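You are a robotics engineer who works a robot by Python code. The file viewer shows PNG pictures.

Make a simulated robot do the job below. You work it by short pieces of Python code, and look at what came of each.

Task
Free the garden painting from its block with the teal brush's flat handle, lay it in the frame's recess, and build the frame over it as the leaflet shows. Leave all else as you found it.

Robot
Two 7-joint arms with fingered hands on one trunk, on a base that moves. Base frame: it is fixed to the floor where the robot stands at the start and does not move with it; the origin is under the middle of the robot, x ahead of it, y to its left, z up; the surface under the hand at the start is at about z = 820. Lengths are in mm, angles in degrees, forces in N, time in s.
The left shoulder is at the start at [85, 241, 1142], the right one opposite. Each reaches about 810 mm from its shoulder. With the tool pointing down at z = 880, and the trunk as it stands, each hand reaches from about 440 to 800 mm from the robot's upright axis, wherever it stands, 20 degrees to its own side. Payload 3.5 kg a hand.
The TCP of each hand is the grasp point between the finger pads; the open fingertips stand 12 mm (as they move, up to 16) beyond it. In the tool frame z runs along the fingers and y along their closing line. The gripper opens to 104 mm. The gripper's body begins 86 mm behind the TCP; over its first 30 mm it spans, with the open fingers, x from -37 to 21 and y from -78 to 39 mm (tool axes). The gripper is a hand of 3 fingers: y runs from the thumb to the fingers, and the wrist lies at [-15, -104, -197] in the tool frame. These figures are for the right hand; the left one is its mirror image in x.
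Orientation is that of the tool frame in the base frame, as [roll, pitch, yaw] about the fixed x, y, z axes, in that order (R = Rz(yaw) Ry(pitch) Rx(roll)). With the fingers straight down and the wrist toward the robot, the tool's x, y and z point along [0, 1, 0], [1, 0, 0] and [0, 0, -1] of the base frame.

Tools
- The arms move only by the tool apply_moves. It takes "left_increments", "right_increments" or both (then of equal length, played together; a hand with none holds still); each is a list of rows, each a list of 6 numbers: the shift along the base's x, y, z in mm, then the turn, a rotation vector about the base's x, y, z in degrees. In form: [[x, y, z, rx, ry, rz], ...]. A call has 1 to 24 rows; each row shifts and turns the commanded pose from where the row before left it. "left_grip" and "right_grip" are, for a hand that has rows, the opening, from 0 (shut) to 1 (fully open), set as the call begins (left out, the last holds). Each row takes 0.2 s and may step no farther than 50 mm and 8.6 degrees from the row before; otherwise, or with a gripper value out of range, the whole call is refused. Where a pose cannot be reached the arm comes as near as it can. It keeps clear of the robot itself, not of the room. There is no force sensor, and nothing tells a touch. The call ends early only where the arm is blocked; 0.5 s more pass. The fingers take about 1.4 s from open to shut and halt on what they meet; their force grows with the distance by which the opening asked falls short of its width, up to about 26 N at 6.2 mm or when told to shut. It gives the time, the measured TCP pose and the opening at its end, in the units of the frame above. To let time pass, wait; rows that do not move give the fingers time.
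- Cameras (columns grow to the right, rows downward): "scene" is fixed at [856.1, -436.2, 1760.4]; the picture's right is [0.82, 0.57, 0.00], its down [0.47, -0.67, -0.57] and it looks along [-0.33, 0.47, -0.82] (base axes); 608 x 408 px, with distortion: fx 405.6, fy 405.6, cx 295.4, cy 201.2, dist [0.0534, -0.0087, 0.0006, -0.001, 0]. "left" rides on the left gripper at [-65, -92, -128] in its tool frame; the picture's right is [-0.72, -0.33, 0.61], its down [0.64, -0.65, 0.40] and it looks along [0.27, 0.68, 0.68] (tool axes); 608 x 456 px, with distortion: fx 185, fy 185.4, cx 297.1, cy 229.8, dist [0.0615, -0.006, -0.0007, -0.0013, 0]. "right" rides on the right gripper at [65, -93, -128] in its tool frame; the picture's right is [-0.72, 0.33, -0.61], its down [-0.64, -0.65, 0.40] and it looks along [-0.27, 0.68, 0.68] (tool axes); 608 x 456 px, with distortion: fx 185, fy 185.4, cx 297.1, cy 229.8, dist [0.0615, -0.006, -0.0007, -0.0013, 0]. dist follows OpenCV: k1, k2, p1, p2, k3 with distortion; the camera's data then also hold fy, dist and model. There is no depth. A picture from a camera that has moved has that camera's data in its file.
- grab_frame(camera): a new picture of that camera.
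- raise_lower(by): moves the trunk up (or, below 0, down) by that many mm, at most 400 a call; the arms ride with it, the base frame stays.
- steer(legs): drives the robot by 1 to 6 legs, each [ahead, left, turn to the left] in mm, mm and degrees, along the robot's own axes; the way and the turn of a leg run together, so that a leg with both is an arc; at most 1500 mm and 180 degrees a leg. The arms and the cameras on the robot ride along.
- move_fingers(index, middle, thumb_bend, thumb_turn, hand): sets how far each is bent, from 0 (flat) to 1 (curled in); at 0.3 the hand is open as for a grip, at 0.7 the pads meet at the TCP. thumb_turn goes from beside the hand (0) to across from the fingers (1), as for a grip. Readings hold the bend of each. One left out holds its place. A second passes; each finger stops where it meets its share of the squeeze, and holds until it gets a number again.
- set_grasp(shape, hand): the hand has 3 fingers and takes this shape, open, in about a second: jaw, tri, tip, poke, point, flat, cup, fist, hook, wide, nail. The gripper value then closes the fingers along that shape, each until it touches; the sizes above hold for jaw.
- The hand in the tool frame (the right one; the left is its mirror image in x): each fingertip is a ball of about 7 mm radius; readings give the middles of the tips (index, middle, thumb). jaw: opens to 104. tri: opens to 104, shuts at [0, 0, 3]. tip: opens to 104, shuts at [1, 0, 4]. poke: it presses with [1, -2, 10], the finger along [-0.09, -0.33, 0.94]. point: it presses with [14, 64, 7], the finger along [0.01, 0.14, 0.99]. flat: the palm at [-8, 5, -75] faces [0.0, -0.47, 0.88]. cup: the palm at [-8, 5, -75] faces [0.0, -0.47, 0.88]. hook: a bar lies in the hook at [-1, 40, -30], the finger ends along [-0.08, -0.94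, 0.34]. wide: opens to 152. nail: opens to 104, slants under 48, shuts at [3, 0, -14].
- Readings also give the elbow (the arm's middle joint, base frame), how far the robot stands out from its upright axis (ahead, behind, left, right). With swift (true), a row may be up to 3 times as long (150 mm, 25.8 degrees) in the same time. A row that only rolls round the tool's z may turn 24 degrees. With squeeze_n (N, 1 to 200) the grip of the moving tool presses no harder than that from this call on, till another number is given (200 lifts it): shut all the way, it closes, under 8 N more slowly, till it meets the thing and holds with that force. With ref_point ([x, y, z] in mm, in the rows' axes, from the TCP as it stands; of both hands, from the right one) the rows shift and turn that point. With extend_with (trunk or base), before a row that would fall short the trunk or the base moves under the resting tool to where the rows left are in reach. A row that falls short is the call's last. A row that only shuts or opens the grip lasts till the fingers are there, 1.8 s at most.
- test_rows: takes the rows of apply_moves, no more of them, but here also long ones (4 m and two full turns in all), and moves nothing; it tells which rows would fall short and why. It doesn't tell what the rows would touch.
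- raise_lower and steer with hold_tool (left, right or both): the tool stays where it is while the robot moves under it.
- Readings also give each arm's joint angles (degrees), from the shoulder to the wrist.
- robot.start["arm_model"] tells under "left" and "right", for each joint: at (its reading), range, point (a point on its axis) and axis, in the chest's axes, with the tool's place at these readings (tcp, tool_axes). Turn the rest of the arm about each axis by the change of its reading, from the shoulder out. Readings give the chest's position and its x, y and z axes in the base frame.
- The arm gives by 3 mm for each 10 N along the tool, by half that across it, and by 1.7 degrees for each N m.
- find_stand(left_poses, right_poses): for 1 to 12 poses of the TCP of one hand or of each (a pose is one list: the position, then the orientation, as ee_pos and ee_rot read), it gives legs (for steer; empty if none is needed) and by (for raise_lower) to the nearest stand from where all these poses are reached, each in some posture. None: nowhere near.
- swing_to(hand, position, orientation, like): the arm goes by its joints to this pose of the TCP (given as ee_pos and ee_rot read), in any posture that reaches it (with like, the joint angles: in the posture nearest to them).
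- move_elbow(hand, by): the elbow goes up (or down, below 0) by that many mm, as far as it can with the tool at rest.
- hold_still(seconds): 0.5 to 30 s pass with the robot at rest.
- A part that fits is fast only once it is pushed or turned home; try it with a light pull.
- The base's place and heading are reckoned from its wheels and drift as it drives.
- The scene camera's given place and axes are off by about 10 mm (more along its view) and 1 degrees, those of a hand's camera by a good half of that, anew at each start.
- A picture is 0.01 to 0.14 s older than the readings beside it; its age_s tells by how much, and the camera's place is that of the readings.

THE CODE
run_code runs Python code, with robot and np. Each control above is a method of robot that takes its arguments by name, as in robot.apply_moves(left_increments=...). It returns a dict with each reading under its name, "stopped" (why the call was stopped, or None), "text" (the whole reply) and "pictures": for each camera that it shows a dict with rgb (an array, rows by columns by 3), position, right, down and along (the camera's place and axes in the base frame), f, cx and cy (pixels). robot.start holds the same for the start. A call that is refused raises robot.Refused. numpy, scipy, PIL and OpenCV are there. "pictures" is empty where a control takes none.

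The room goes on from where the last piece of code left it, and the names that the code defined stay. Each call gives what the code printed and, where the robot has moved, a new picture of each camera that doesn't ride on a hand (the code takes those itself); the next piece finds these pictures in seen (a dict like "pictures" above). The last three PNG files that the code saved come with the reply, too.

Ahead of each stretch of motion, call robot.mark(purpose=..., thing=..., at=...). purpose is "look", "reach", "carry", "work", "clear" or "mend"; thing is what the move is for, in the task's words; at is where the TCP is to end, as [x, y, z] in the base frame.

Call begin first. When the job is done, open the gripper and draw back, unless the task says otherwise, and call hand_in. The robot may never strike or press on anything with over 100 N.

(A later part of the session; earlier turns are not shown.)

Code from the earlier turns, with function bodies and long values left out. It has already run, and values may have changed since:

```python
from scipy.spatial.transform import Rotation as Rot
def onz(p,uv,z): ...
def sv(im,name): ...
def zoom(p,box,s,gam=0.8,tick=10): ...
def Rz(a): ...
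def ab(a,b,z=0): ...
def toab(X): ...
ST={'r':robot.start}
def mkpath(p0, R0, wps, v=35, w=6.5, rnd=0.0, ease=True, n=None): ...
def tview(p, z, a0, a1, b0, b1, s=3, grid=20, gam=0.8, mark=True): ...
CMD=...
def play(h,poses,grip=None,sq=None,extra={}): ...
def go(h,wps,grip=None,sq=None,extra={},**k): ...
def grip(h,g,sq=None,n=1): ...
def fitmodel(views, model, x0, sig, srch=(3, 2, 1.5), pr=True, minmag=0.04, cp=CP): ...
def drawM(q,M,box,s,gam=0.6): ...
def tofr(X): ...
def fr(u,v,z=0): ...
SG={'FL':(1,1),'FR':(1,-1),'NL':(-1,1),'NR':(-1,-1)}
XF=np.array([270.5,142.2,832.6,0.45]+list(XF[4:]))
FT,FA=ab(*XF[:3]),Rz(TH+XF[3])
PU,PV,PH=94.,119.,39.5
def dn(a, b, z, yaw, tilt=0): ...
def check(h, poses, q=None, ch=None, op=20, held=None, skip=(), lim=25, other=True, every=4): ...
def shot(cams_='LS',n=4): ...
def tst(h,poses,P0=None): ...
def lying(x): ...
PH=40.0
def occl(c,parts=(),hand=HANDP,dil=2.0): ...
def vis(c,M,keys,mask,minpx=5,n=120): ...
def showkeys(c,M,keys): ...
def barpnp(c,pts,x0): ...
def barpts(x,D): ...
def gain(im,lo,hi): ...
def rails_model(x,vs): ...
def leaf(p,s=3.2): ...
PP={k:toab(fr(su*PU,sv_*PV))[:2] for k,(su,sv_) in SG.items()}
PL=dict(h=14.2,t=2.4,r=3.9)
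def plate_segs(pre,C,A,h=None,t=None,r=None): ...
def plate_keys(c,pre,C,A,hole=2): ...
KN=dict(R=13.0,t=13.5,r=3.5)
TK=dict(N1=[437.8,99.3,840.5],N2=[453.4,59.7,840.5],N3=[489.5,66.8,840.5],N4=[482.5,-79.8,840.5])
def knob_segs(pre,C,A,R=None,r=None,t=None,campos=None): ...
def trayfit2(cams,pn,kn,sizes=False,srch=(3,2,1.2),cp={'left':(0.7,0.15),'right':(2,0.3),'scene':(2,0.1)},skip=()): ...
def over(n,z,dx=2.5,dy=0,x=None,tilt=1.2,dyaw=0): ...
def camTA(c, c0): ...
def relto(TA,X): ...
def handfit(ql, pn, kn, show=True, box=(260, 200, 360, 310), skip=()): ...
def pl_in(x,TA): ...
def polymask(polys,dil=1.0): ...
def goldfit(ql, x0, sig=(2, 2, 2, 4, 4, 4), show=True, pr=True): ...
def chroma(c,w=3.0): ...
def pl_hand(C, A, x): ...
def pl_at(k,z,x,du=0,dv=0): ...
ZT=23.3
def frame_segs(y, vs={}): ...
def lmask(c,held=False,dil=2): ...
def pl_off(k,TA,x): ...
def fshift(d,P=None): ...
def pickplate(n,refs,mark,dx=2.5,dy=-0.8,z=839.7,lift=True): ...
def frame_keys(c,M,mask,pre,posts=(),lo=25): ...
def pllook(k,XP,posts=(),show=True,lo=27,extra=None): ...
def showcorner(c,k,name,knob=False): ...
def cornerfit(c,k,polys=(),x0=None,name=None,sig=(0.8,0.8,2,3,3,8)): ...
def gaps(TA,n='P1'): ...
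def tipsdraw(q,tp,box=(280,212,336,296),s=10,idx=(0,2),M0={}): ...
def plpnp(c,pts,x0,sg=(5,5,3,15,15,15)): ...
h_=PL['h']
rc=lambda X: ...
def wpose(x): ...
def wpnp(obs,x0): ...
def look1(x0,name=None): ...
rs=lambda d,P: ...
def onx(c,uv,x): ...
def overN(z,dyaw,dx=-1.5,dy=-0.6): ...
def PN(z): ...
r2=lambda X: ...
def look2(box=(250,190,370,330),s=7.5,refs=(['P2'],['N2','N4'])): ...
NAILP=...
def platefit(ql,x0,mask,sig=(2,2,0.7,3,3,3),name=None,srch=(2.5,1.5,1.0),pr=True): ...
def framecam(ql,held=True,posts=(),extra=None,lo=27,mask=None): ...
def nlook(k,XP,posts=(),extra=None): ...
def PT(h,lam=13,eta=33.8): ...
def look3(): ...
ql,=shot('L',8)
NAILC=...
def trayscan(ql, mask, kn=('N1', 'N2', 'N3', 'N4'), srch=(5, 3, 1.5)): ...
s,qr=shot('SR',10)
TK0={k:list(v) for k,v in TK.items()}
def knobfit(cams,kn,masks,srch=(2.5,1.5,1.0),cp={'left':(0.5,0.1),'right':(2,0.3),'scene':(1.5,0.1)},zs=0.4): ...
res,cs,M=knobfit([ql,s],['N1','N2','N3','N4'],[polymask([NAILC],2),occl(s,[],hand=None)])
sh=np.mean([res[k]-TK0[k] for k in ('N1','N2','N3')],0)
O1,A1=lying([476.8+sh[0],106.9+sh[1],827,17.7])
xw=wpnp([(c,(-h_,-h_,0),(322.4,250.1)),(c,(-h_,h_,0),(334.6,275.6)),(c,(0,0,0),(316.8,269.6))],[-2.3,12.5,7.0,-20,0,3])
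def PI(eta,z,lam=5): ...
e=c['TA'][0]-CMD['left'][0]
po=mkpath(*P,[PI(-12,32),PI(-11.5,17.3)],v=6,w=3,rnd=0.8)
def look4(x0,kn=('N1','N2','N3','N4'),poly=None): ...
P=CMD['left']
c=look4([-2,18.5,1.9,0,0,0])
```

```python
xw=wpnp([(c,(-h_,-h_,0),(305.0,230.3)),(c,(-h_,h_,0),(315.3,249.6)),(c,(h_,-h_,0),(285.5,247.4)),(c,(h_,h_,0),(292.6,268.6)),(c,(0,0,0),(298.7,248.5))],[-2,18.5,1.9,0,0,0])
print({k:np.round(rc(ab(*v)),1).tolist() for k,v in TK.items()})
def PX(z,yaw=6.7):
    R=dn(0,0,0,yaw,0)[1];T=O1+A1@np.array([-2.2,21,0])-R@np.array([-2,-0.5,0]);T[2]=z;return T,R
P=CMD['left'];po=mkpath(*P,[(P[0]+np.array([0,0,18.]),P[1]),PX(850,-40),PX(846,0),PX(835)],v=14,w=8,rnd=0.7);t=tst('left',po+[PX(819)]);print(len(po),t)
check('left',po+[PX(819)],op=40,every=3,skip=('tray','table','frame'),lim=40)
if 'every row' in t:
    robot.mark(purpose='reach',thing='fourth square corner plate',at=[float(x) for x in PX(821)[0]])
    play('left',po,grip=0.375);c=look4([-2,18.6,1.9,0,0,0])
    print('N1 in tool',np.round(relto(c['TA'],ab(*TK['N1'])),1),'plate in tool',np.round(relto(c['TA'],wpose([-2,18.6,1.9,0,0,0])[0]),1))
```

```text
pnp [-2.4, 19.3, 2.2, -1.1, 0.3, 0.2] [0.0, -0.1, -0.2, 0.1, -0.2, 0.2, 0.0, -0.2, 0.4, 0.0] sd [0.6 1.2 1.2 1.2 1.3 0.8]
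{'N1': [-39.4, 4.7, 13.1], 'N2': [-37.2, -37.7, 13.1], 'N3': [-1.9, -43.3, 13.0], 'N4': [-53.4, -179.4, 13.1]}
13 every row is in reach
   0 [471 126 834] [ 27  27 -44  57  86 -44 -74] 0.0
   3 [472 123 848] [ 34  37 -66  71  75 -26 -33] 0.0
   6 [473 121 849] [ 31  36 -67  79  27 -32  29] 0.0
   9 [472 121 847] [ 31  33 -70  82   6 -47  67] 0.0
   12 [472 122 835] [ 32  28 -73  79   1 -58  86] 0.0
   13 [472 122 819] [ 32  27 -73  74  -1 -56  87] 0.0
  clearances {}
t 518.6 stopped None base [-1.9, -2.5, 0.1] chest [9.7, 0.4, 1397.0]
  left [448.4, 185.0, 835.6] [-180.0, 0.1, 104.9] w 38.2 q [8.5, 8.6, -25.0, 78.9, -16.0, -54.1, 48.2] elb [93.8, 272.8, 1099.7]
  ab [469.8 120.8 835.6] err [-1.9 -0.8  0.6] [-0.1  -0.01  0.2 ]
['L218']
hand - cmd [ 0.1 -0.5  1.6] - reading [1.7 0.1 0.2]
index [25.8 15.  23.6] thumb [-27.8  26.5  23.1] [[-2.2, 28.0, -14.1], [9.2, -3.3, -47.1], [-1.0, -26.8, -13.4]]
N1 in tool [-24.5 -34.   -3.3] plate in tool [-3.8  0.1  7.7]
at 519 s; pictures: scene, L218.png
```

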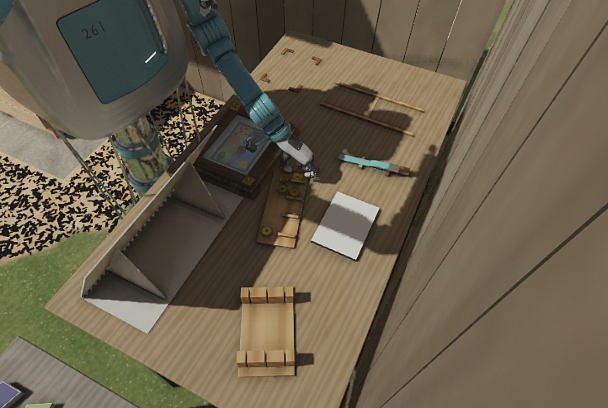

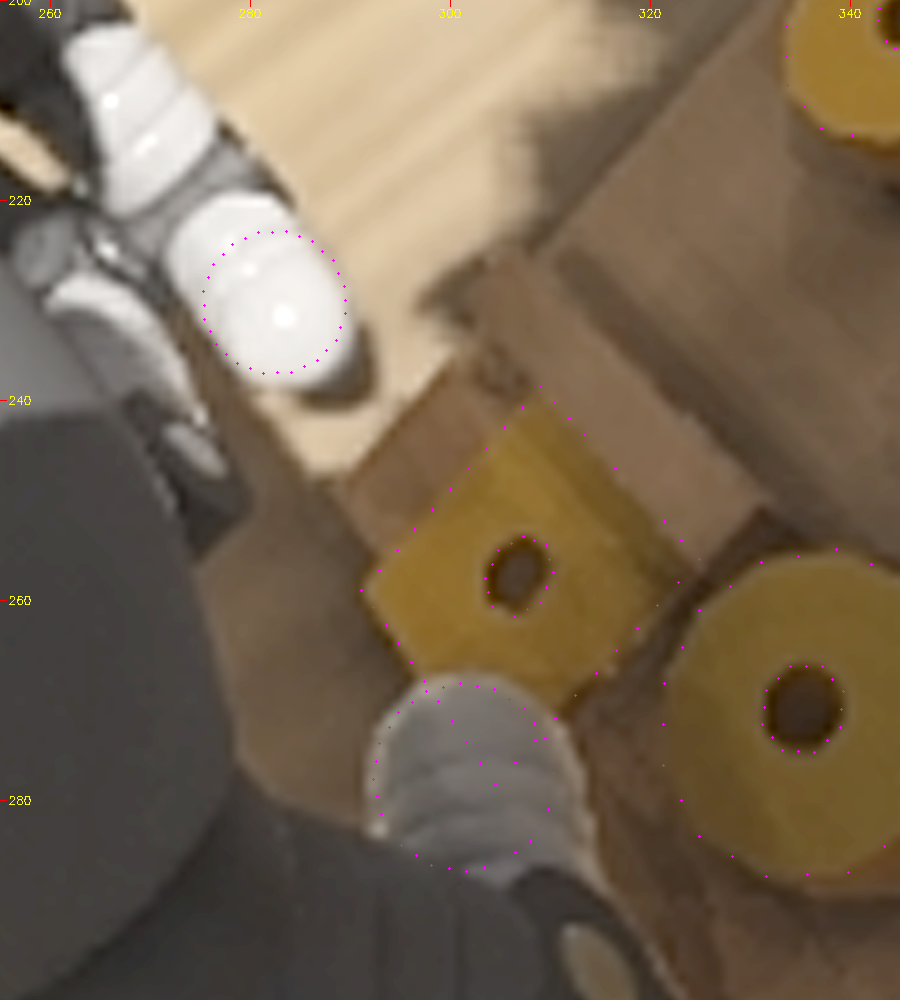

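```python
print('outer edge',np.round(rc(onz(c,[(289.3,248),(299.5,236.3),(311,224),(333,201)],825.9)),1),'end',np.round(rc(onz(c,[(292.5,254.5)],825.9)),1))
print('hole',np.round(rc(onz(c,[(306.7,257.6)],828.9)),1))
sv(gain(tview(c,825.9,440,510,85,150,s=11,grid=10,gam=0.7),30,220),'c98.png')
TA=c['TA'];print([np.round(toab(TA[0]+TA[1]@np.array(p)),1).tolist() for p in ((-2,21.5,-5),(-1,-22.5,-5))])
```

```text
outer edge [[ 27.   28.2  -1.1]
 [ 27.   11.2  -1.1]
 [ 26.1  -6.9  -1.1]
 [ 24.  -39.3  -1.1]] end [[17.2 29.5 -1.1]]
hole [[-1.9 18.8  1.9]]
[[493.4, 121.8, 841.5], [449.6, 117.5, 841.7]]
at 519 s; pictures: c98.png
```

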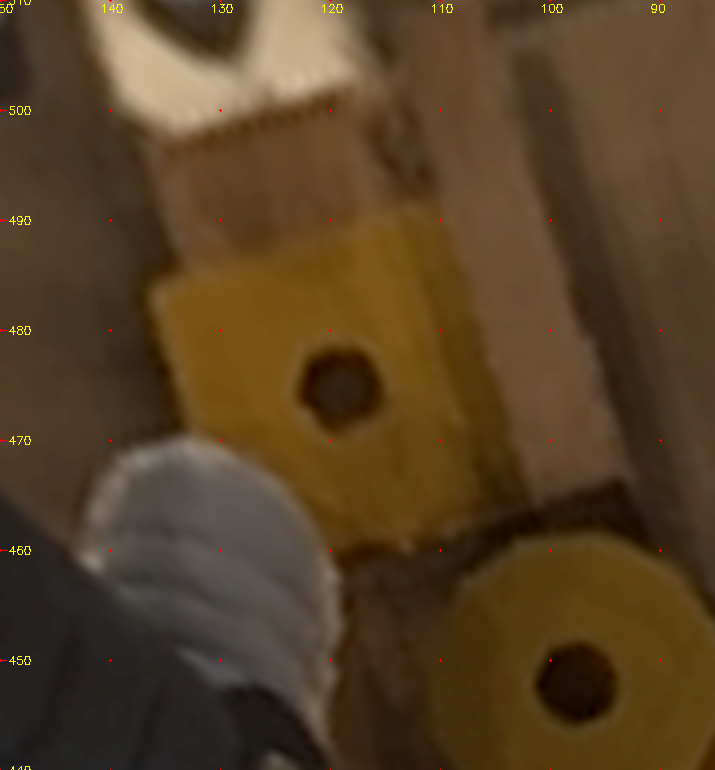

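```python
P=CMD['left'];Pn=rs((-1.2,0,0),P);dz=819.2-P[0][2]
play('left',[(Pn[0]+[0,0,dz*f],P[1]) for f in (0.12,0.42,0.72,0.92,1.0)])
c=look4([-2,18.7,1.9,0,0,0]);print('plate in tool',np.round(relto(c['TA'],wpose([-2,18.7,1.9,0,0,0])[0]),1))
```

```text
t 520.1 stopped None base [-1.9, -2.5, 0.1] chest [9.8, 0.4, 1396.8]
  left [449.7, 185.3, 820.8] [179.8, 0.2, 104.9] w 40.0 q [11.6, 12.2, -32.5, 74.5, -14.7, -52.1, 56.2] elb [107.6, 292.8, 1102.0]
  ab [471.1 120.9 820.8] err [ 0.6 -0.4  1.6] [-0.17 -0.22  0.2 ]
['L219']
hand - cmd [ 1.8 -0.3  2. ] - reading [ 0.8 -0.7  0.2]
index [24.9 14.9  8.7] thumb [-28.   25.6   9.3] [[-2.2, 26.7, -14.5], [9.2, -3.3, -47.1], [-1.6, -27.2, -15.1]]
plate in tool [-3.5 -0.4 -7.7]
at 520 s; pictures: scene, L219.png
```

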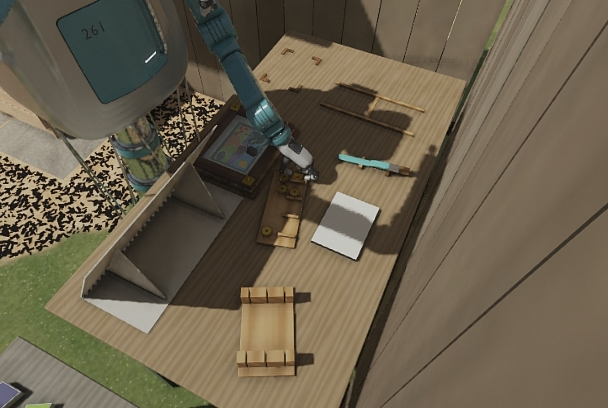

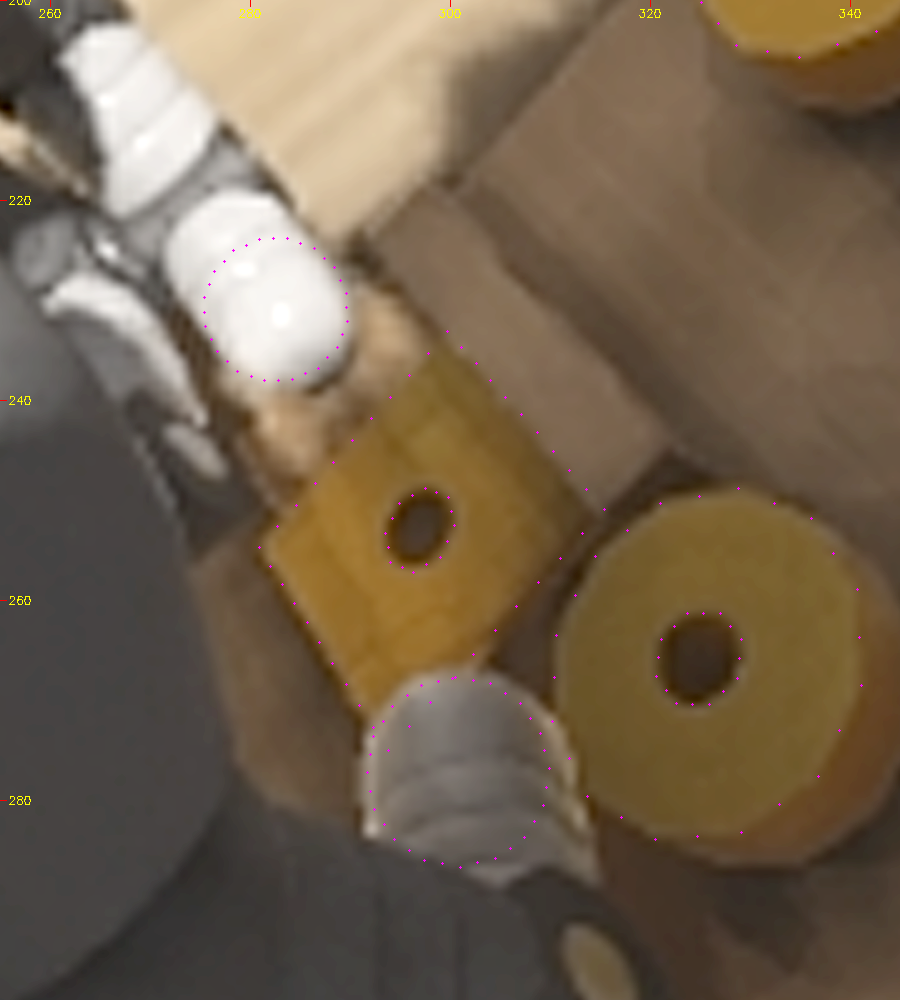

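```python
grip('left',0.0,5);q0,=shot('L',6);tp=ST['r']['left_fingertips'];ims=[gain(zoom(q0,(265,218,330,292),10,0.6),20,200)]
if 35<tp[0][1]-tp[2][1]<41.5:
    robot.mark(purpose='carry',thing='fourth square corner plate',at=[float(x) for x in fr(PU,PV,20)])
    P=CMD['left'];play('left',[(P[0]+[0,0,z],P[1]) for z in (7,15,23,31)]);print(ST['r']['left_fingertips'])
    ql,=shot('L',8);ims.append(gain(zoom(ql,(265,218,330,292),10,0.6),20,200))
sv(np.hstack(ims),'c99.png')
```

```text
t 521.1 stopped None base [-1.9, -2.5, 0.1] chest [9.7, 0.3, 1396.8]
  left [450.9, 185.3, 819.9] [179.8, 0.3, 104.9] w 25.1 q [11.7, 12.2, -32.4, 74.5, -14.7, -52.1, 56.1] elb [107.6, 292.8, 1102.0]
  ab [472.3 120.7 819.9] err [ 1.7 -0.5  0.7] [-0.27 -0.23  0.2 ]
  tips [[-2.8, 18.1, -14.0], [9.2, -3.3, -47.1], [-3.2, -22.2, -15.0]] bend [0.72, 0.93, 0.5, 1.0]
['L220']
t 522.4 stopped None base [-1.9, -2.5, 0.1] chest [10.0, 0.4, 1396.8]
  left [449.7, 184.9, 851.0] [-179.9, 0.1, 104.7] w 21.6 q [10.6, 13.7, -31.7, 82.6, -12.4, -58.3, 53.3] elb [100.3, 295.4, 1105.6]
  ab [471.1 120.5 851. ] err [ 0.5 -0.8  0.8] [-0.11  0.09 -0.  ]
[[-2.4, 16.7, -13.8], [9.2, -2.5, -55.6], [-2.5, -20.7, -14.1]]
['L221']
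at 522 s; pictures: scene, c99.png
```

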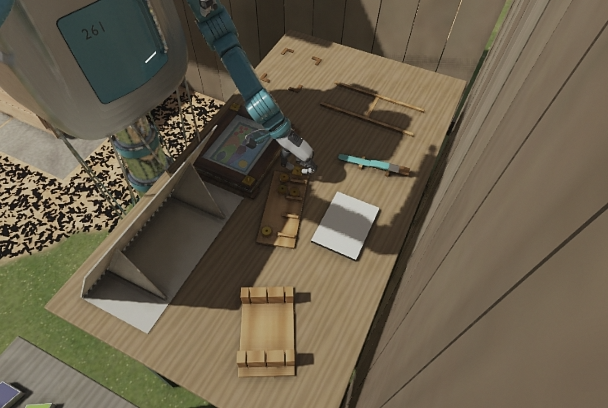

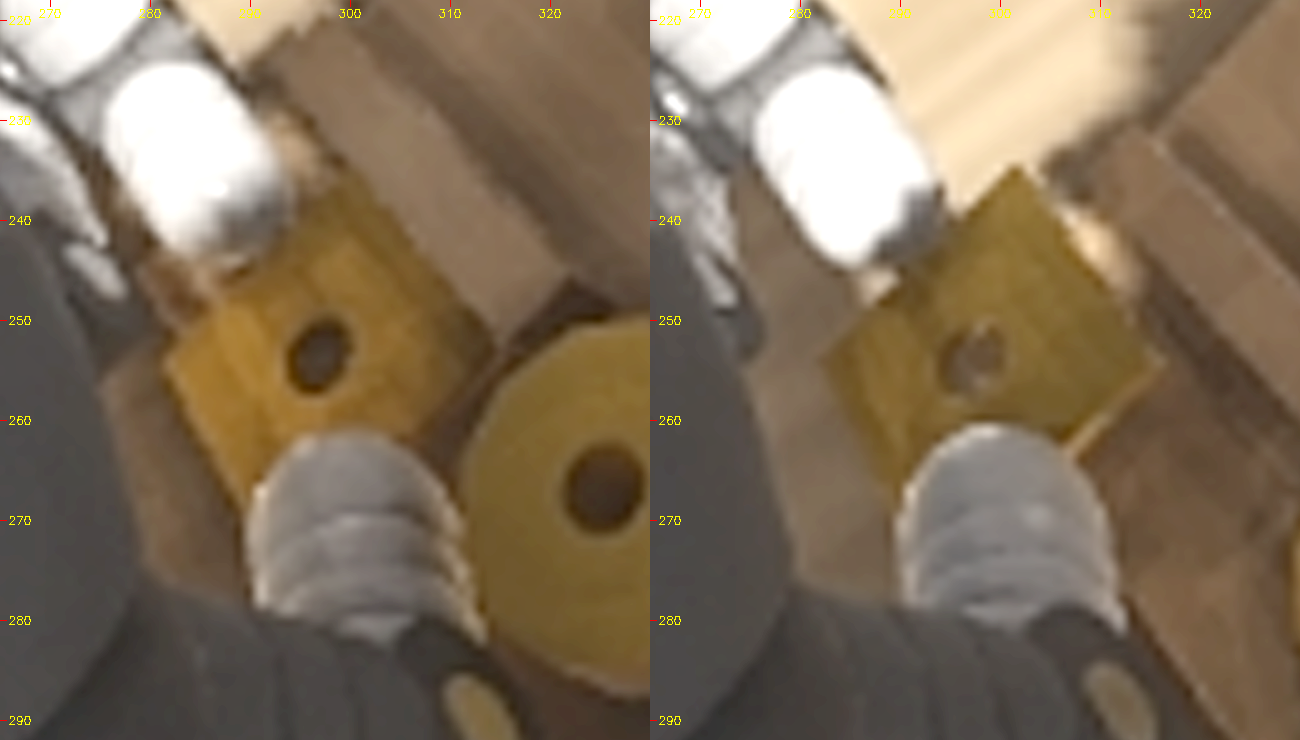

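```python
xi=plpnp(ql,[((-h_,-h_,0),(301.7,234.2)),((-h_,h_,0),(316.4,254.2)),((h_,-h_,0),(282.0,253.8)),((0,0,0),(297.3,254.2))],[-3.5,-1,-7.7,0,0,-11],sg=(3,3,0.7,4,8,8))
NAILH2=[(0,170),(250,170),(265,200),(289,224),(295.5,238),(289,245.5),(281,244.5),(273,236),(276,252),(279.5,276),(289.5,277),(289.5,268),(294,261.5),(300,259.5),(307,263),(312,278),(320,290),(320,300),(300,311),(265,313),(200,290),(0,456)]
NM=polymask([NAILH2],1);XP=platefit(ql,xi,NM,sig=(1.5,1.5,0.5,3,4,3),name='c100.png')
AY={'FL':FA@Rz(90)}
def pl_at(k,z,x,du=0,dv=0): return pl_hand(fr(SG[k][0]*PU+du,SG[k][1]*PV+dv,z-XF[2]),AY.get(k,FA),x)
def pl_off(k,TA,x):
    C,A=pl_in(x,TA);B=tofr(C-A[:,2]*PL['t']);r=np.degrees(Rot.from_matrix(FA.T@A@AY.get(k,FA).T@FA).as_rotvec())
    o=np.array([B[0]-SG[k][0]*PU,B[1]-SG[k][1]*PV,B[2]-PH]);print('hole - post (u,v,gap)',np.round(o,1),'turn',np.round(r,1));return o,r
Pe=pl_at('FL',884,XP);P=CMD['left'];print(np.round(toab(Pe[0]),1),np.round(Pe[1],2))
wps=[(P[0]+ab(-12,18,30),P[1]),(Pe[0]+ab(16,-22,12),Pe[1]),Pe]
po=mkpath(*P,wps,v=28,w=7,rnd=1.0);print(len(po),tst('left',po+[pl_at('FL',860,XP)]))
check('left',po,op=26,every=3,skip=('tray','table','frame'))
```

```text
pnp [-3.5, -1.8, -7.5, -0.5, 0.7, -5.7] [0.2, -0.3, -0.3, 0.1, -0.3, 0.3, 0.3, -0.1] sd [0.3 0.6 0.7 1.4 1.6 0.7]
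x [-3.32, -1.3, -7.56, 0.55, 0.44, -6.65]
sd [0.25, 0.42, 0.46, 1.09, 1.41, 1.13]
    left [-0.0, -0.0, -0.0, -0.0, 0.0, -0.0] [0.16, 0.13, 0.05, 0.15, 0.08, 0.05, 0.06, 0.17, 0.01, 0.55, 0.17, -0.31, -0.47, 0.05, 0.06, 0.17, 0.01, 0.55, 0.17, -0.31, -0.47]
[365.3 265.  876.4] [[-0.03  1.    0.01]
 [ 1.    0.03 -0.01]
 [-0.01  0.01 -1.  ]]
9 every row is in reach
   0 [467 127 860] [ 12  18 -36  86 -10 -61  57] 0.0
   3 [430 178 883] [ 12  39 -49 101  -1 -61  68] 0.0
   6 [384 240 885] [ 13  58 -62 109  -2 -49  80] 0.0
   8 [365 265 876] [  9  62 -62 109  -7 -44  84] 0.0
  clearances {'railF': (9.1, 8, 'h1'), 'postFL': (3.1, 7, 'h2'), 'railL': (9.4, 8, 'h2')}
at 522 s; pictures: scene, c100.png
```

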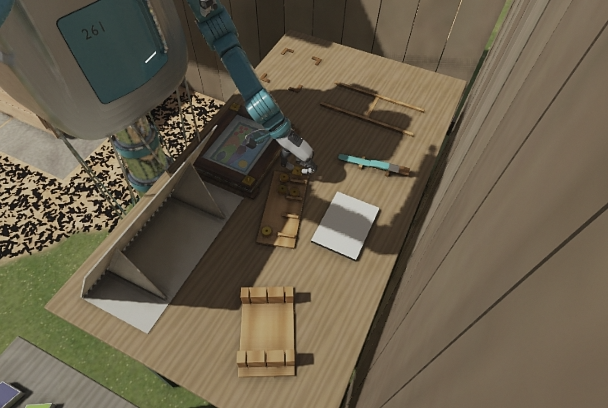

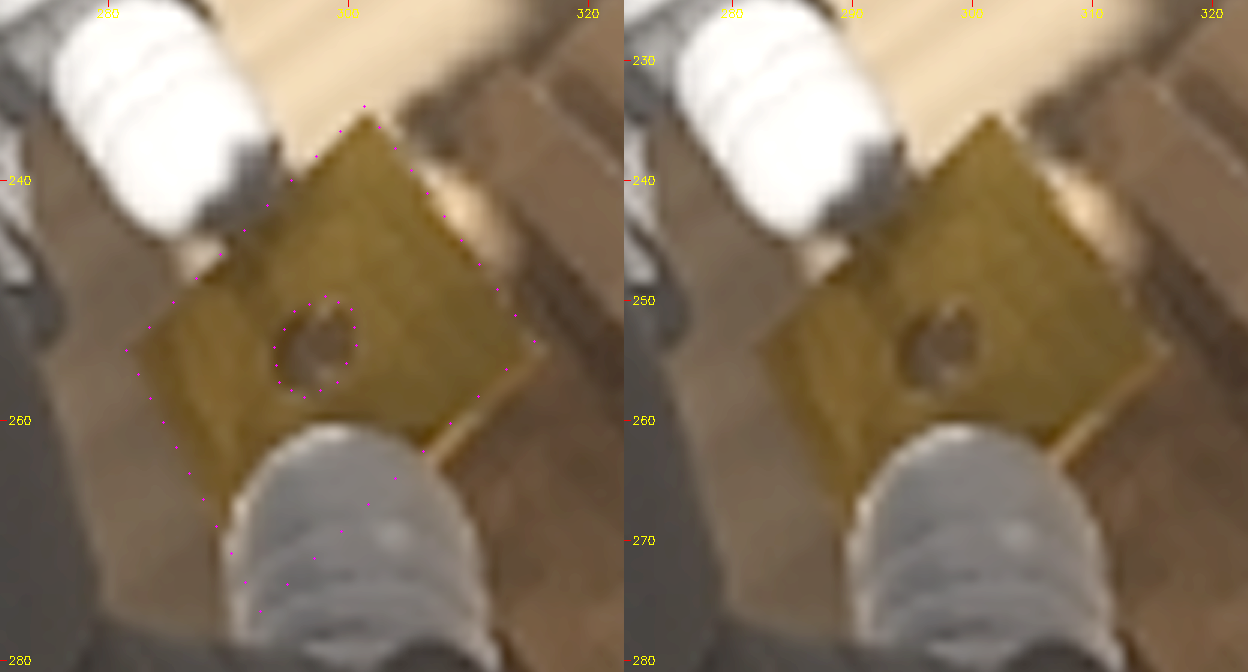

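```python
play('left',po);print(ST['r']['left_fingertips'])
NHELD=[(279,254),(301,231),(320,254),(294,280)];NAILH=NAILH2
def nlook(k,XP,posts=(),extra=None,box=(130,66,490,426)):
    ql,=shot('L',6);c=framecam(ql,posts=posts,extra=extra,mask=polymask([NAILH,NHELD],2.5)|occl(ql,[],dil=0.5));x=platefit(ql,XP,NM,sig=(1,1,0.3,2,2,2),pr=False);print('in hand',np.round(x,1),ST['r']['left_fingertips']);o,r=pl_off(k,c['TA'],x);ST['c']=c
    M={**plate_segs('p',*pl_in(x,c['TA'])),**{q:v for q,v in c['M'].items() if q[:3] in('A'+k,'t'+k)}};b=(276,231,321,276)
    a=np.vstack([gain(drawM(c,{q:v for q,v in M.items() if q[1]!='B'},b,10,0.6),20,210),gain(zoom(c,b,10,0.6),20,210)])
    w=gain(drawM(c,showkeys(c,c['M'],c['K']),box,2.5,0.6),20,220)
    sv(np.hstack([a,w]),ql['name']+'.png');return o,x
o,x=nlook('FL',XP,['FR','NL'],box=(200,96,560,456))
```

```text
t 524.5 stopped None base [-1.9, -2.5, 0.1] chest [9.8, 0.5, 1397.1]
  left [324.3, 315.1, 877.7] [179.3, 0.3, 92.2] w 21.6 q [-16.6, 44.9, -22.3, 109.3, 3.6, -43.6, 48.3] elb [-13.9, 446.4, 1176.1]
  ab [365.  266.9 877.7] err [-0.3  1.9  1.3] [ 0.09 -0.13  0.4 ]
[[-2.4, 16.7, -13.8], [9.1, -3.2, -56.8], [-2.5, -20.7, -14.1]]
['L222']
hand [ 95.7 123.5 878.6] - cmd [-0.1  1.5  2.2] - reading [-0.5 -0.4  0.8]
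in hand [-3.2 -1.4 -7.5  0.5  0.4 -5.7] [[-2.4, 16.7, -13.8], [9.1, -3.2, -56.8], [-2.5, -20.7, -14.1]]
hole - post (u,v,gap) [-0.1  1.6 10.6] turn [ 0.1 -0.1 -0.5]
at 525 s; pictures: scene, L222.png
```

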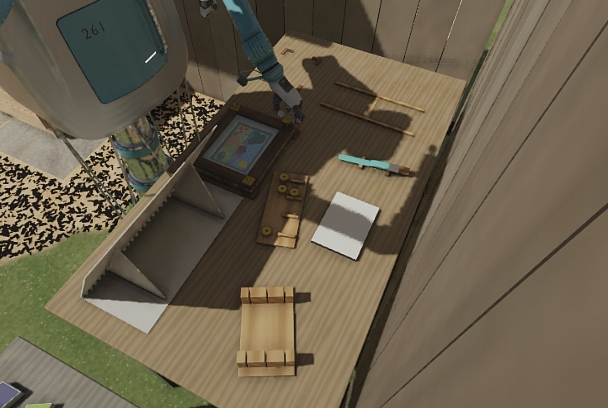

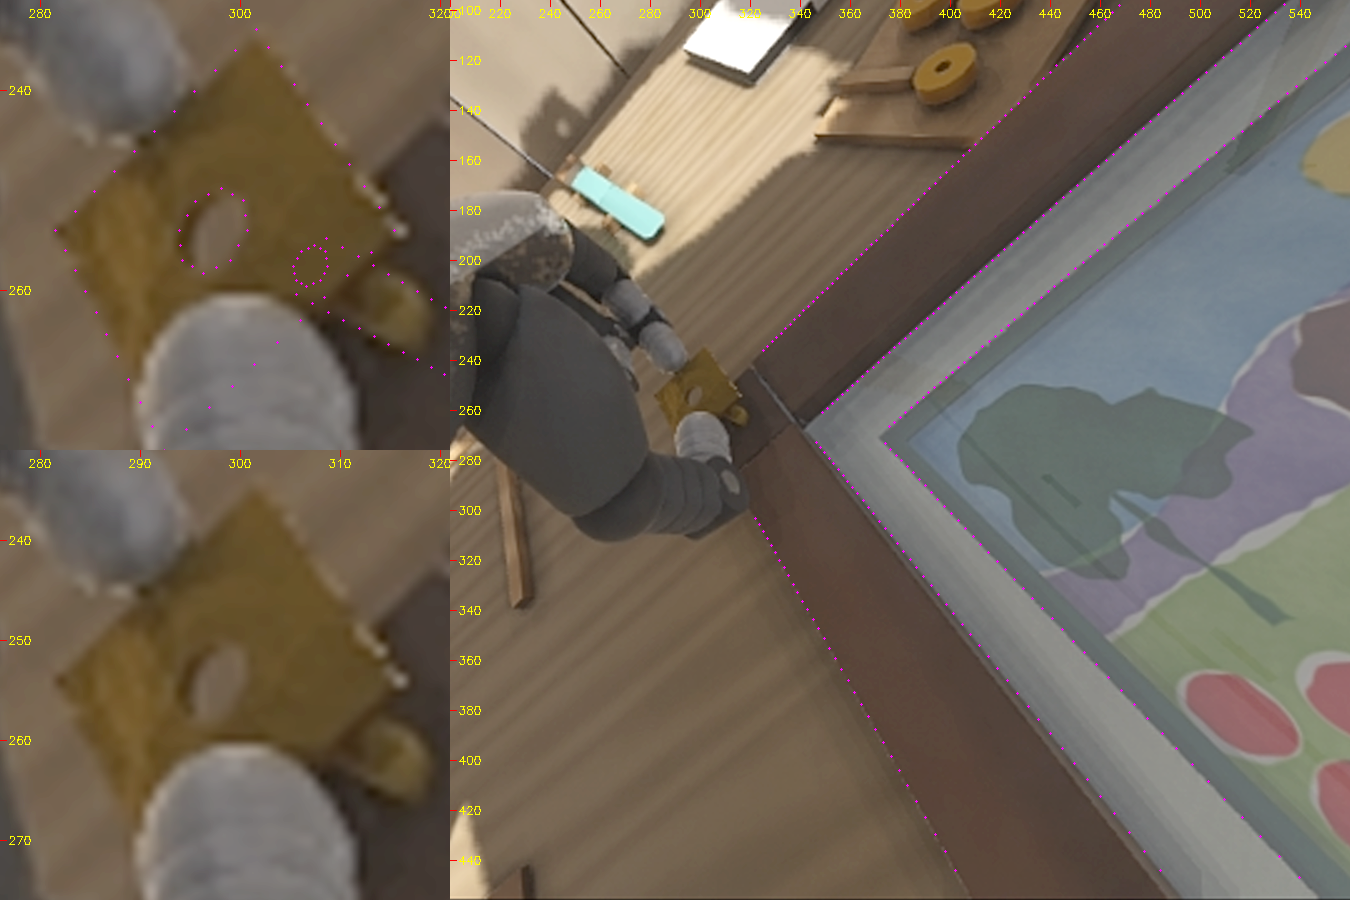

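```python
XP=x.copy();go('left',[fshift((0.1,-1.2,-8.6))],v=4)
o,x=nlook('FL',XP,['FR','NL'],box=(200,96,560,456))
```

```text
t 525.5 stopped None base [-1.9, -2.5, 0.1] chest [9.9, 0.4, 1397.1]
  left [324.7, 314.2, 870.0] [179.3, 0.3, 92.2] w 21.6 q [-16.1, 43.8, -22.8, 107.4, 2.8, -42.6, 48.0] elb [-14.4, 443.1, 1169.9]
  ab [365.3 266.  870. ] err [-0.1  2.1  2.2] [ 0.09 -0.13  0.4 ]
['L223']
hand [ 95.6 122.5 870.3] - cmd [-0.2  1.6  2.4] - reading [ 0.  -0.7  0.3]
in hand [-3.3 -1.4 -7.5  0.2  1.1 -5.9] [[-2.4, 16.7, -13.8], [9.1, -3.2, -56.8], [-2.5, -20.7, -14.1]]
hole - post (u,v,gap) [-0.2  0.4  2.2] turn [ 0.7 -0.4 -0.3]
at 526 s; pictures: scene, L223.png
```

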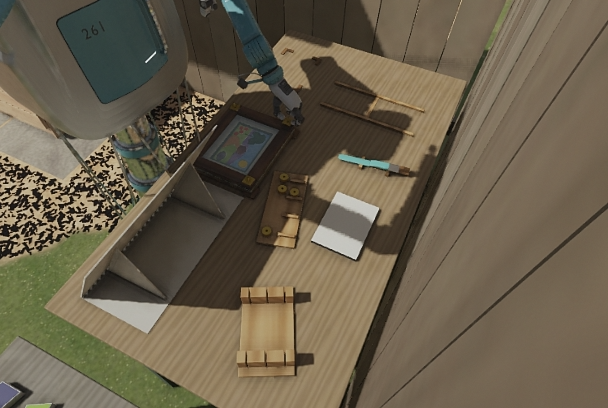

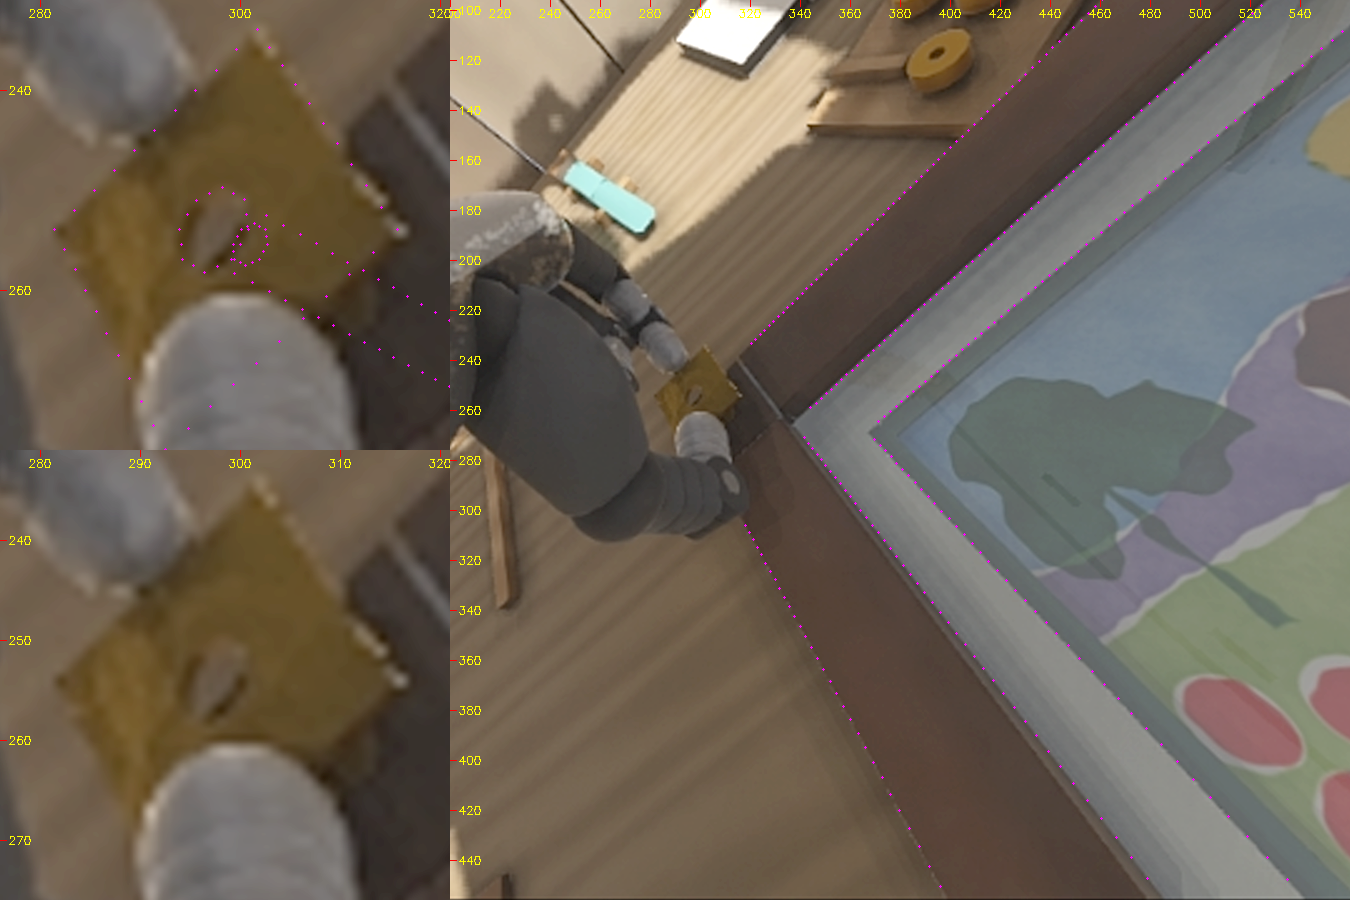

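```python
P=CMD['left'];play('left',[fshift(d,P) for d in [(0.1,-0.2,-2.5),(0.1,-0.2,-6.0)]])
o,x=nlook('FL',XP,['FR','NL'],box=(200,96,560,456))
```

```text
t 526.2 stopped None base [-1.9, -2.5, 0.1] chest [10.0, 0.4, 1397.0]
  left [325.0, 312.3, 863.2] [179.3, 0.3, 92.2] w 21.6 q [-15.8, 42.9, -23.1, 106.1, 2.1, -41.8, 47.9] elb [-17.2, 438.3, 1165.7]
  ab [365.3 264.  863.2] err [-0.2  0.4  1.4] [ 0.09 -0.13  0.4 ]
['L224']
hand [ 95.5 121.1 863.7] - cmd [-0.4  0.4  1.9] - reading [-0.4 -0.4  0.4]
in hand [-3.5 -1.5 -7.5 -0.6 -0.5 -6.3] [[-2.4, 16.7, -13.8], [9.1, -3.2, -56.8], [-2.5, -20.7, -14.1]]
hole - post (u,v,gap) [-0.4 -1.2 -4.4] turn [-0.9 -1.1  0.2]
at 526 s; pictures: scene, L224.png
```

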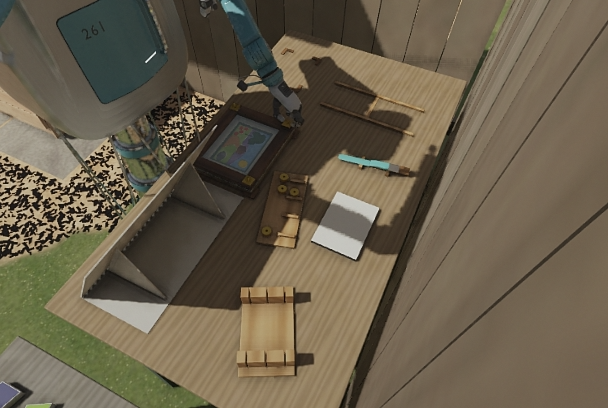

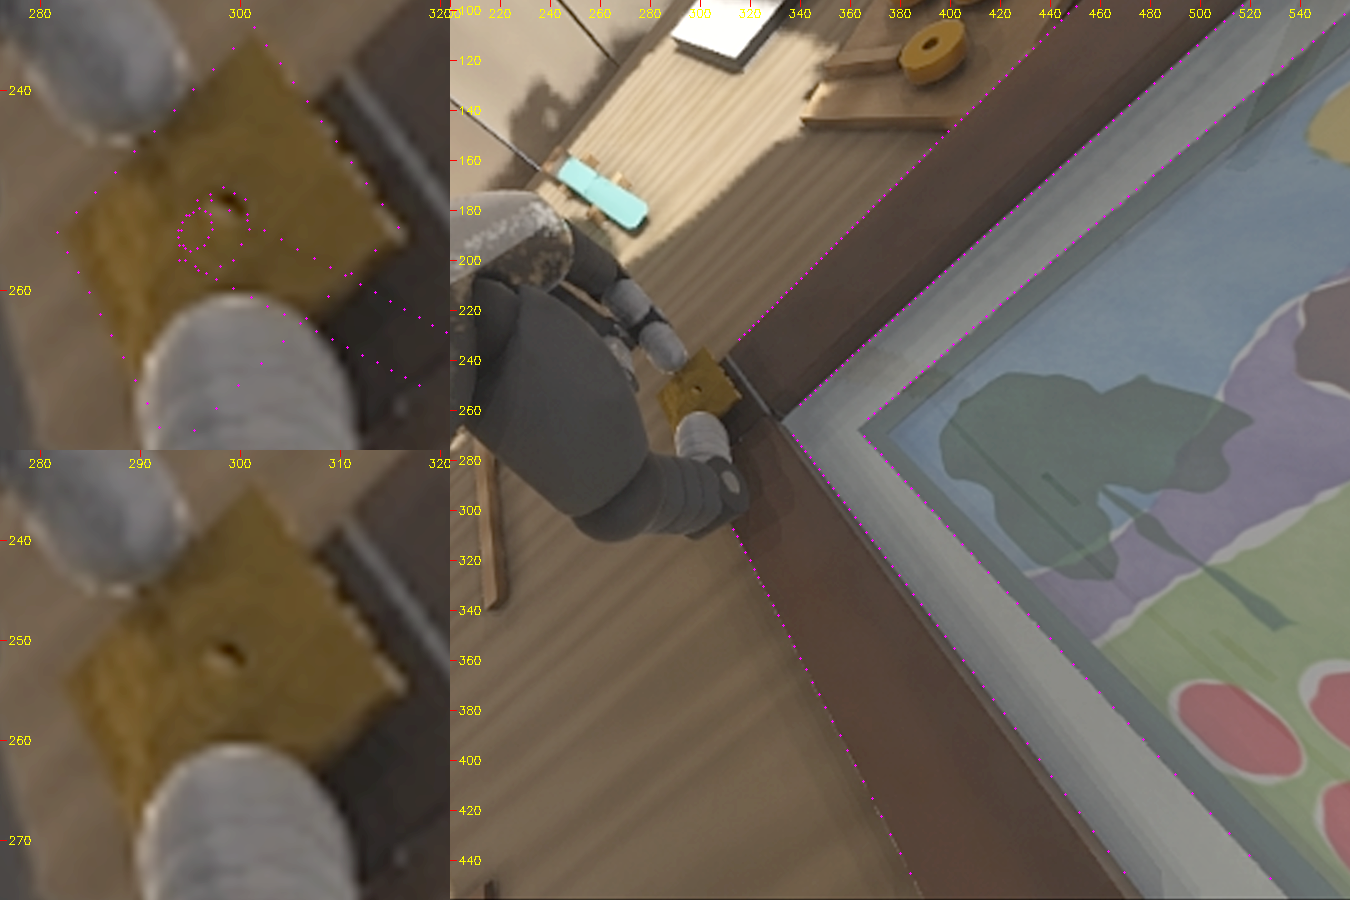

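```python
P=CMD['left'];play('left',[fshift(d,P) for d in [(0.3,0.6,-2.5),(0.3,0.8,-6),(0.3,0.8,-9.5),(0.3,0.8,-11.9)]])
robot.mark(purpose='clear',thing='fourth square corner plate',at=[float(x) for x in fr(PU+10,PV-10,52)])
grip('left',0.36)
ql,=shot('L',6);c=framecam(ql,posts=['FR'],mask=polymask([NAILP,NHELD],2.5)|occl(ql,[],dil=0.5))
x=cornerfit(c,'FL',[NAILP],[0,0,1.4,0,0,0],'c101.png')
```

```text
t 527.4 stopped None base [-1.9, -2.5, 0.1] chest [9.3, 0.1, 1397.1]
  left [325.0, 312.9, 851.6] [179.3, 0.3, 92.2] w 21.6 q [-15.2, 41.6, -23.6, 103.3, 1.5, -39.9, 47.5] elb [-11.6, 433.1, 1164.5]
  ab [365.4 264.6 851.6] err [-0.4  0.2  1.7] [ 0.09 -0.13  0.4 ]
t 528.9 stopped None base [-1.9, -2.5, 0.1] chest [9.8, 0.3, 1397.1]
  left [326.8, 312.1, 851.3] [179.4, 0.3, 92.2] w 40.7 q [-15.0, 41.7, -23.7, 103.2, 1.7, -40.0, 47.4] elb [-11.6, 433.1, 1164.5]
  ab [367.1 263.6 851.3] err [ 1.3 -0.9  1.4] [ 0.1  -0.03  0.4 ]
  tips [[-0.7, 25.8, -12.8], [8.8, -4.1, -48.3], [-1.1, -30.2, -14.0]] bend [0.65, 0.93, 0.4, 1.0]
['L225']
hand [ 96.3 121.9 852.4] - cmd [0.1 0.4 2.5] - reading [-1.3  0.4  0.9]
x [0.23, -0.43, 2.29, 0.87, 0.82, -1.98]
sd [0.67, 0.28, 0.74, 1.38, 1.02, 1.29]
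    left [-0.0, 0.0, -0.0, 0.0, 0.0, 0.0] [-0.02, 0.02, -0.05, 0.05]
at 529 s; pictures: scene, c101.png
```

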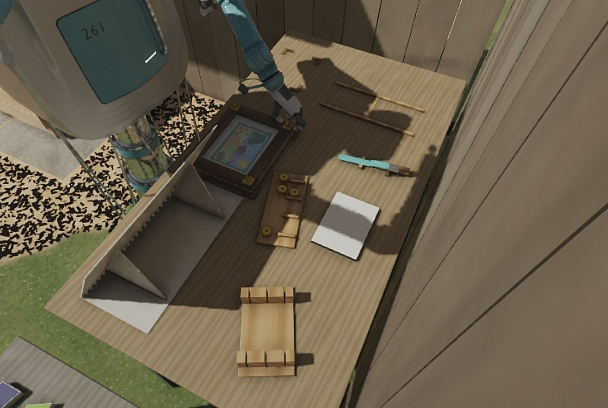

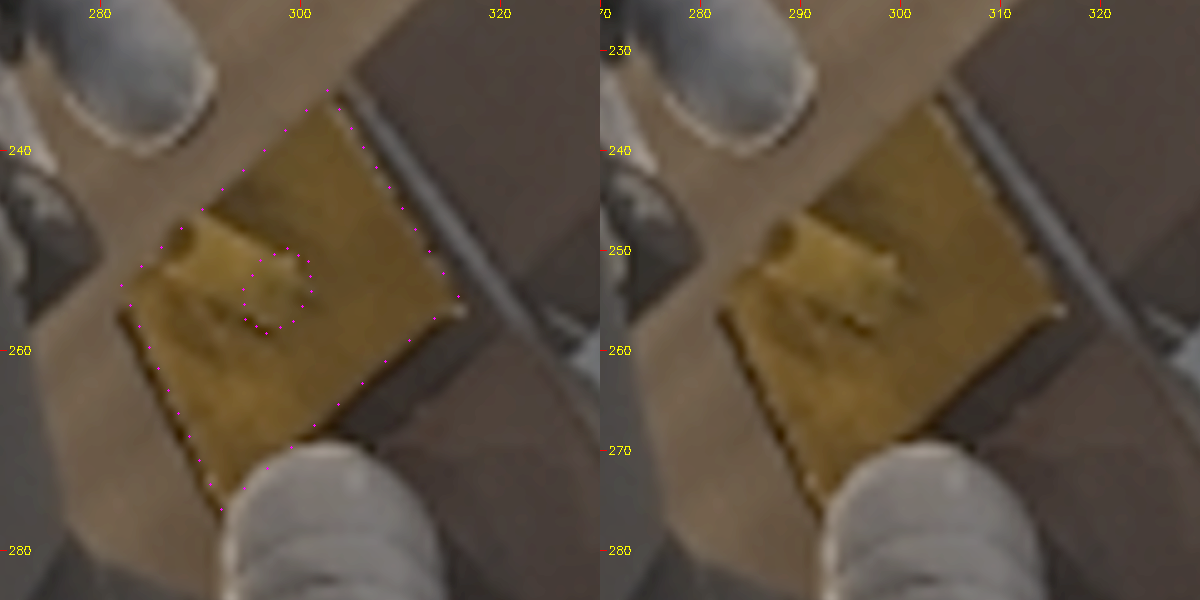

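```python
DONE={'FR','NR','NL','FL'};KN['t']=14.0;ZP=ZT+3.2
def overK(n,z,yaw,dx=2.5,dy=-0.8,tilt=0):
    p,R=dn(TK[n][0],TK[n][1],z,yaw,tilt);return p-R[:,0]*dx-R[:,1]*dy,R
P=CMD['left'];Ph=overK('N1',884,-115)
po=mkpath(*P,[(P[0]+np.array([0,0,28.]),P[1]),dn(405,185,893,-60),Ph],v=30,w=8.2,rnd=0.8);t=tst('left',po+[overK('N1',841,-115)]);print(len(po),t)
q=check('left',po+[overK('N1',841,-115)],op=40,every=3,skip=('tray','table','frame'))
for yaw in (-115,-100):
    print(yaw);check('left',[dn(*PP['FR'],z,yaw) for z in (905,872)],q=q,op=40,every=1,skip=('tray','table','frame'))
for yaw in (-115,-130):
    print(yaw);check('left',[dn(*PP['NR'],z,yaw) for z in (905,872)],q=[-4,31,-50,118,45,-58,-45],op=40,every=1,skip=('tray','table','frame'))
```

```text
16 every row is in reach
   0 [366 264 863] [-14  46 -28 106   1 -41  53] 0.0
   3 [379 237 883] [  7  59 -53 106  10 -33  51] 0.0
   6 [397 202 890] [ 29  59 -73 100  43 -23  12] 0.001
   9 [413 164 891] [ 38  52 -75  89  84 -31 -44] 0.0
   12 [427 124 887] [ 40  38 -67  73  94 -52 -76] 0.0
   15 [438  93 884] [ 48  27 -74  56 101 -62 -95] 0.0
   16 [438  93 841] [  46   19  -70   40  101  -63 -106] 0.0
  clearances {'postFL': (6.1, 3, 'h2'), 'railF': (3.2, 0, 'h0'), 'railL': (-4.0, 0, 'h2')}
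-115
   0 [365  24 905] [ 47  29 -80  80  91 -53 -71] 0.0
   1 [365  24 872] [ 43  26 -78  73  90 -53 -77] 0.0
  clearances {'gusset1': (19.9, 1, 'h7'), 'postFR': (16.0, 1, 'h0'), 'railF': (5.0, 1, 'h2'), 'railR': (6.5, 1, 'h0')}
-100
   0 [365  24 905] [ 42  33 -76  87  79 -47 -52] 0.0
   1 [365  24 872] [ 40  30 -76  80  81 -45 -58] 0.0
  clearances {'gusset1': (19.1, 1, 'h7'), 'postFR': (16.3, 1, 'h0'), 'railF': (5.0, 1, 'h2'), 'railR': (8.3, 1, 'h0')}
-115
   0 [177  22 905] [  9  33 -60 114  51 -63 -51] 0.0
   1 [177  22 872] [ 13  33 -66 107  52 -56 -53] 0.0
  clearances {'leaflet': (15.4, 1, 'h1'), 'postNR': (16.0, 1, 'h0'), 'railN': (5.0, 1, 'h2'), 'railR': (6.5, 1, 'h0')}
-130
   0 [177  22 905] [ 18  32 -67 110  60 -68 -63] 0.0
   1 [177  22 872] [ 21  31 -73 103  62 -61 -66] 0.0
  clearances {'leaflet': (22.1, 1, 'h1'), 'postNR': (16.0, 1, 'h0'), 'railN': (5.5, 1, 'h2'), 'railR': (6.3, 1, 'h2')}
at 529 s; pictures: scene
```

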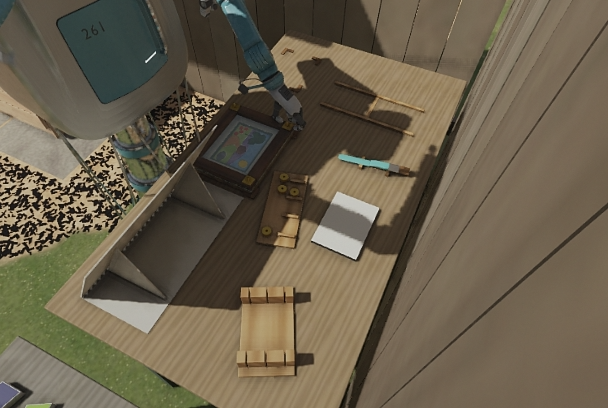

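```python
robot.mark(purpose='reach',thing='first round knob',at=[float(x) for x in overK('N1',841.3,-115)[0]])
play('left',po)
r=robot.set_grasp(shape='jaw',hand='left');ST['r']=r
po=mkpath(*CMD['left'],[overK('N1',860,-115)],v=4.6);print(len(po));play('left',po,grip=0.36,sq=15);print(ST['r']['left_fingertips'])
def klook(n,others=(),box=(262,210,352,300)):
    ql,=shot('L',6);res,cs,M=knobfit([ql],[n]+list(others),[occl(ql,[],dil=1.5)],cp={'left':(0.01,0.005)},srch=(3.5,2,1.2),zs=0.6)
    d=relto(ql['TA'],ab(*res[n]));print(n,'in tool',np.round(d,1),ST['r']['left_fingertips'])
    for o_ in others: print(o_,'in tool',np.round(relto(ql['TA'],ab(*res[o_])),1))
    sv(tipsdraw(ql,ST['r']['left_fingertips'],box,10,idx=(0,1,2),M0={k:v for k,v in M.items() if k[2]!='b'}),ql['name']+'.png');return ql,d,res
ql,d,res=klook('N1',['N2'])
```

```text
t 532.7 stopped None base [-1.9, -2.5, 0.1] chest [9.8, 0.5, 1397.1]
  left [422.2, 154.5, 883.4] [-179.9, 0.0, -16.9] w 37.6 q [46.8, 26.3, -69.6, 55.9, 97.8, -64.6, -94.9] elb [236.8, 351.5, 1205.1]
  ab [439.6  94.2 883.4] err [ 1.2  1.1 -0.6] [ 0.09 -0.04  0.1 ]
7
t 535.4 stopped None base [-1.9, -2.5, 0.1] chest [10.0, 0.4, 1396.6]
  left [421.3, 155.4, 859.3] [179.9, 0.1, -16.9] w 36.8 q [46.5, 23.2, -71.4, 48.4, 100.5, -63.1, -100.5] elb [240.3, 332.4, 1198.0]
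  ab [438.8  95.3 859.3] err [ 0.5  2.1 -0.7] [-0.05  0.13  0.1 ]
[[-6.7, 25.0, 4.3], [10.7, 25.0, 2.8], [-0.3, -26.9, 2.5]]
['L226']
{'N1': [440.4, 93.9, 840.0], 'N2': [455.9, 53.0, 840.1]}
N1 in tool [ 1.7  0.8 19.7] [[-6.7, 25.0, 4.3], [10.7, 25.0, 2.8], [-0.3, -26.9, 2.5]]
N2 in tool [33.  31.4 19.6]
at 535 s; pictures: scene, L226.png
```

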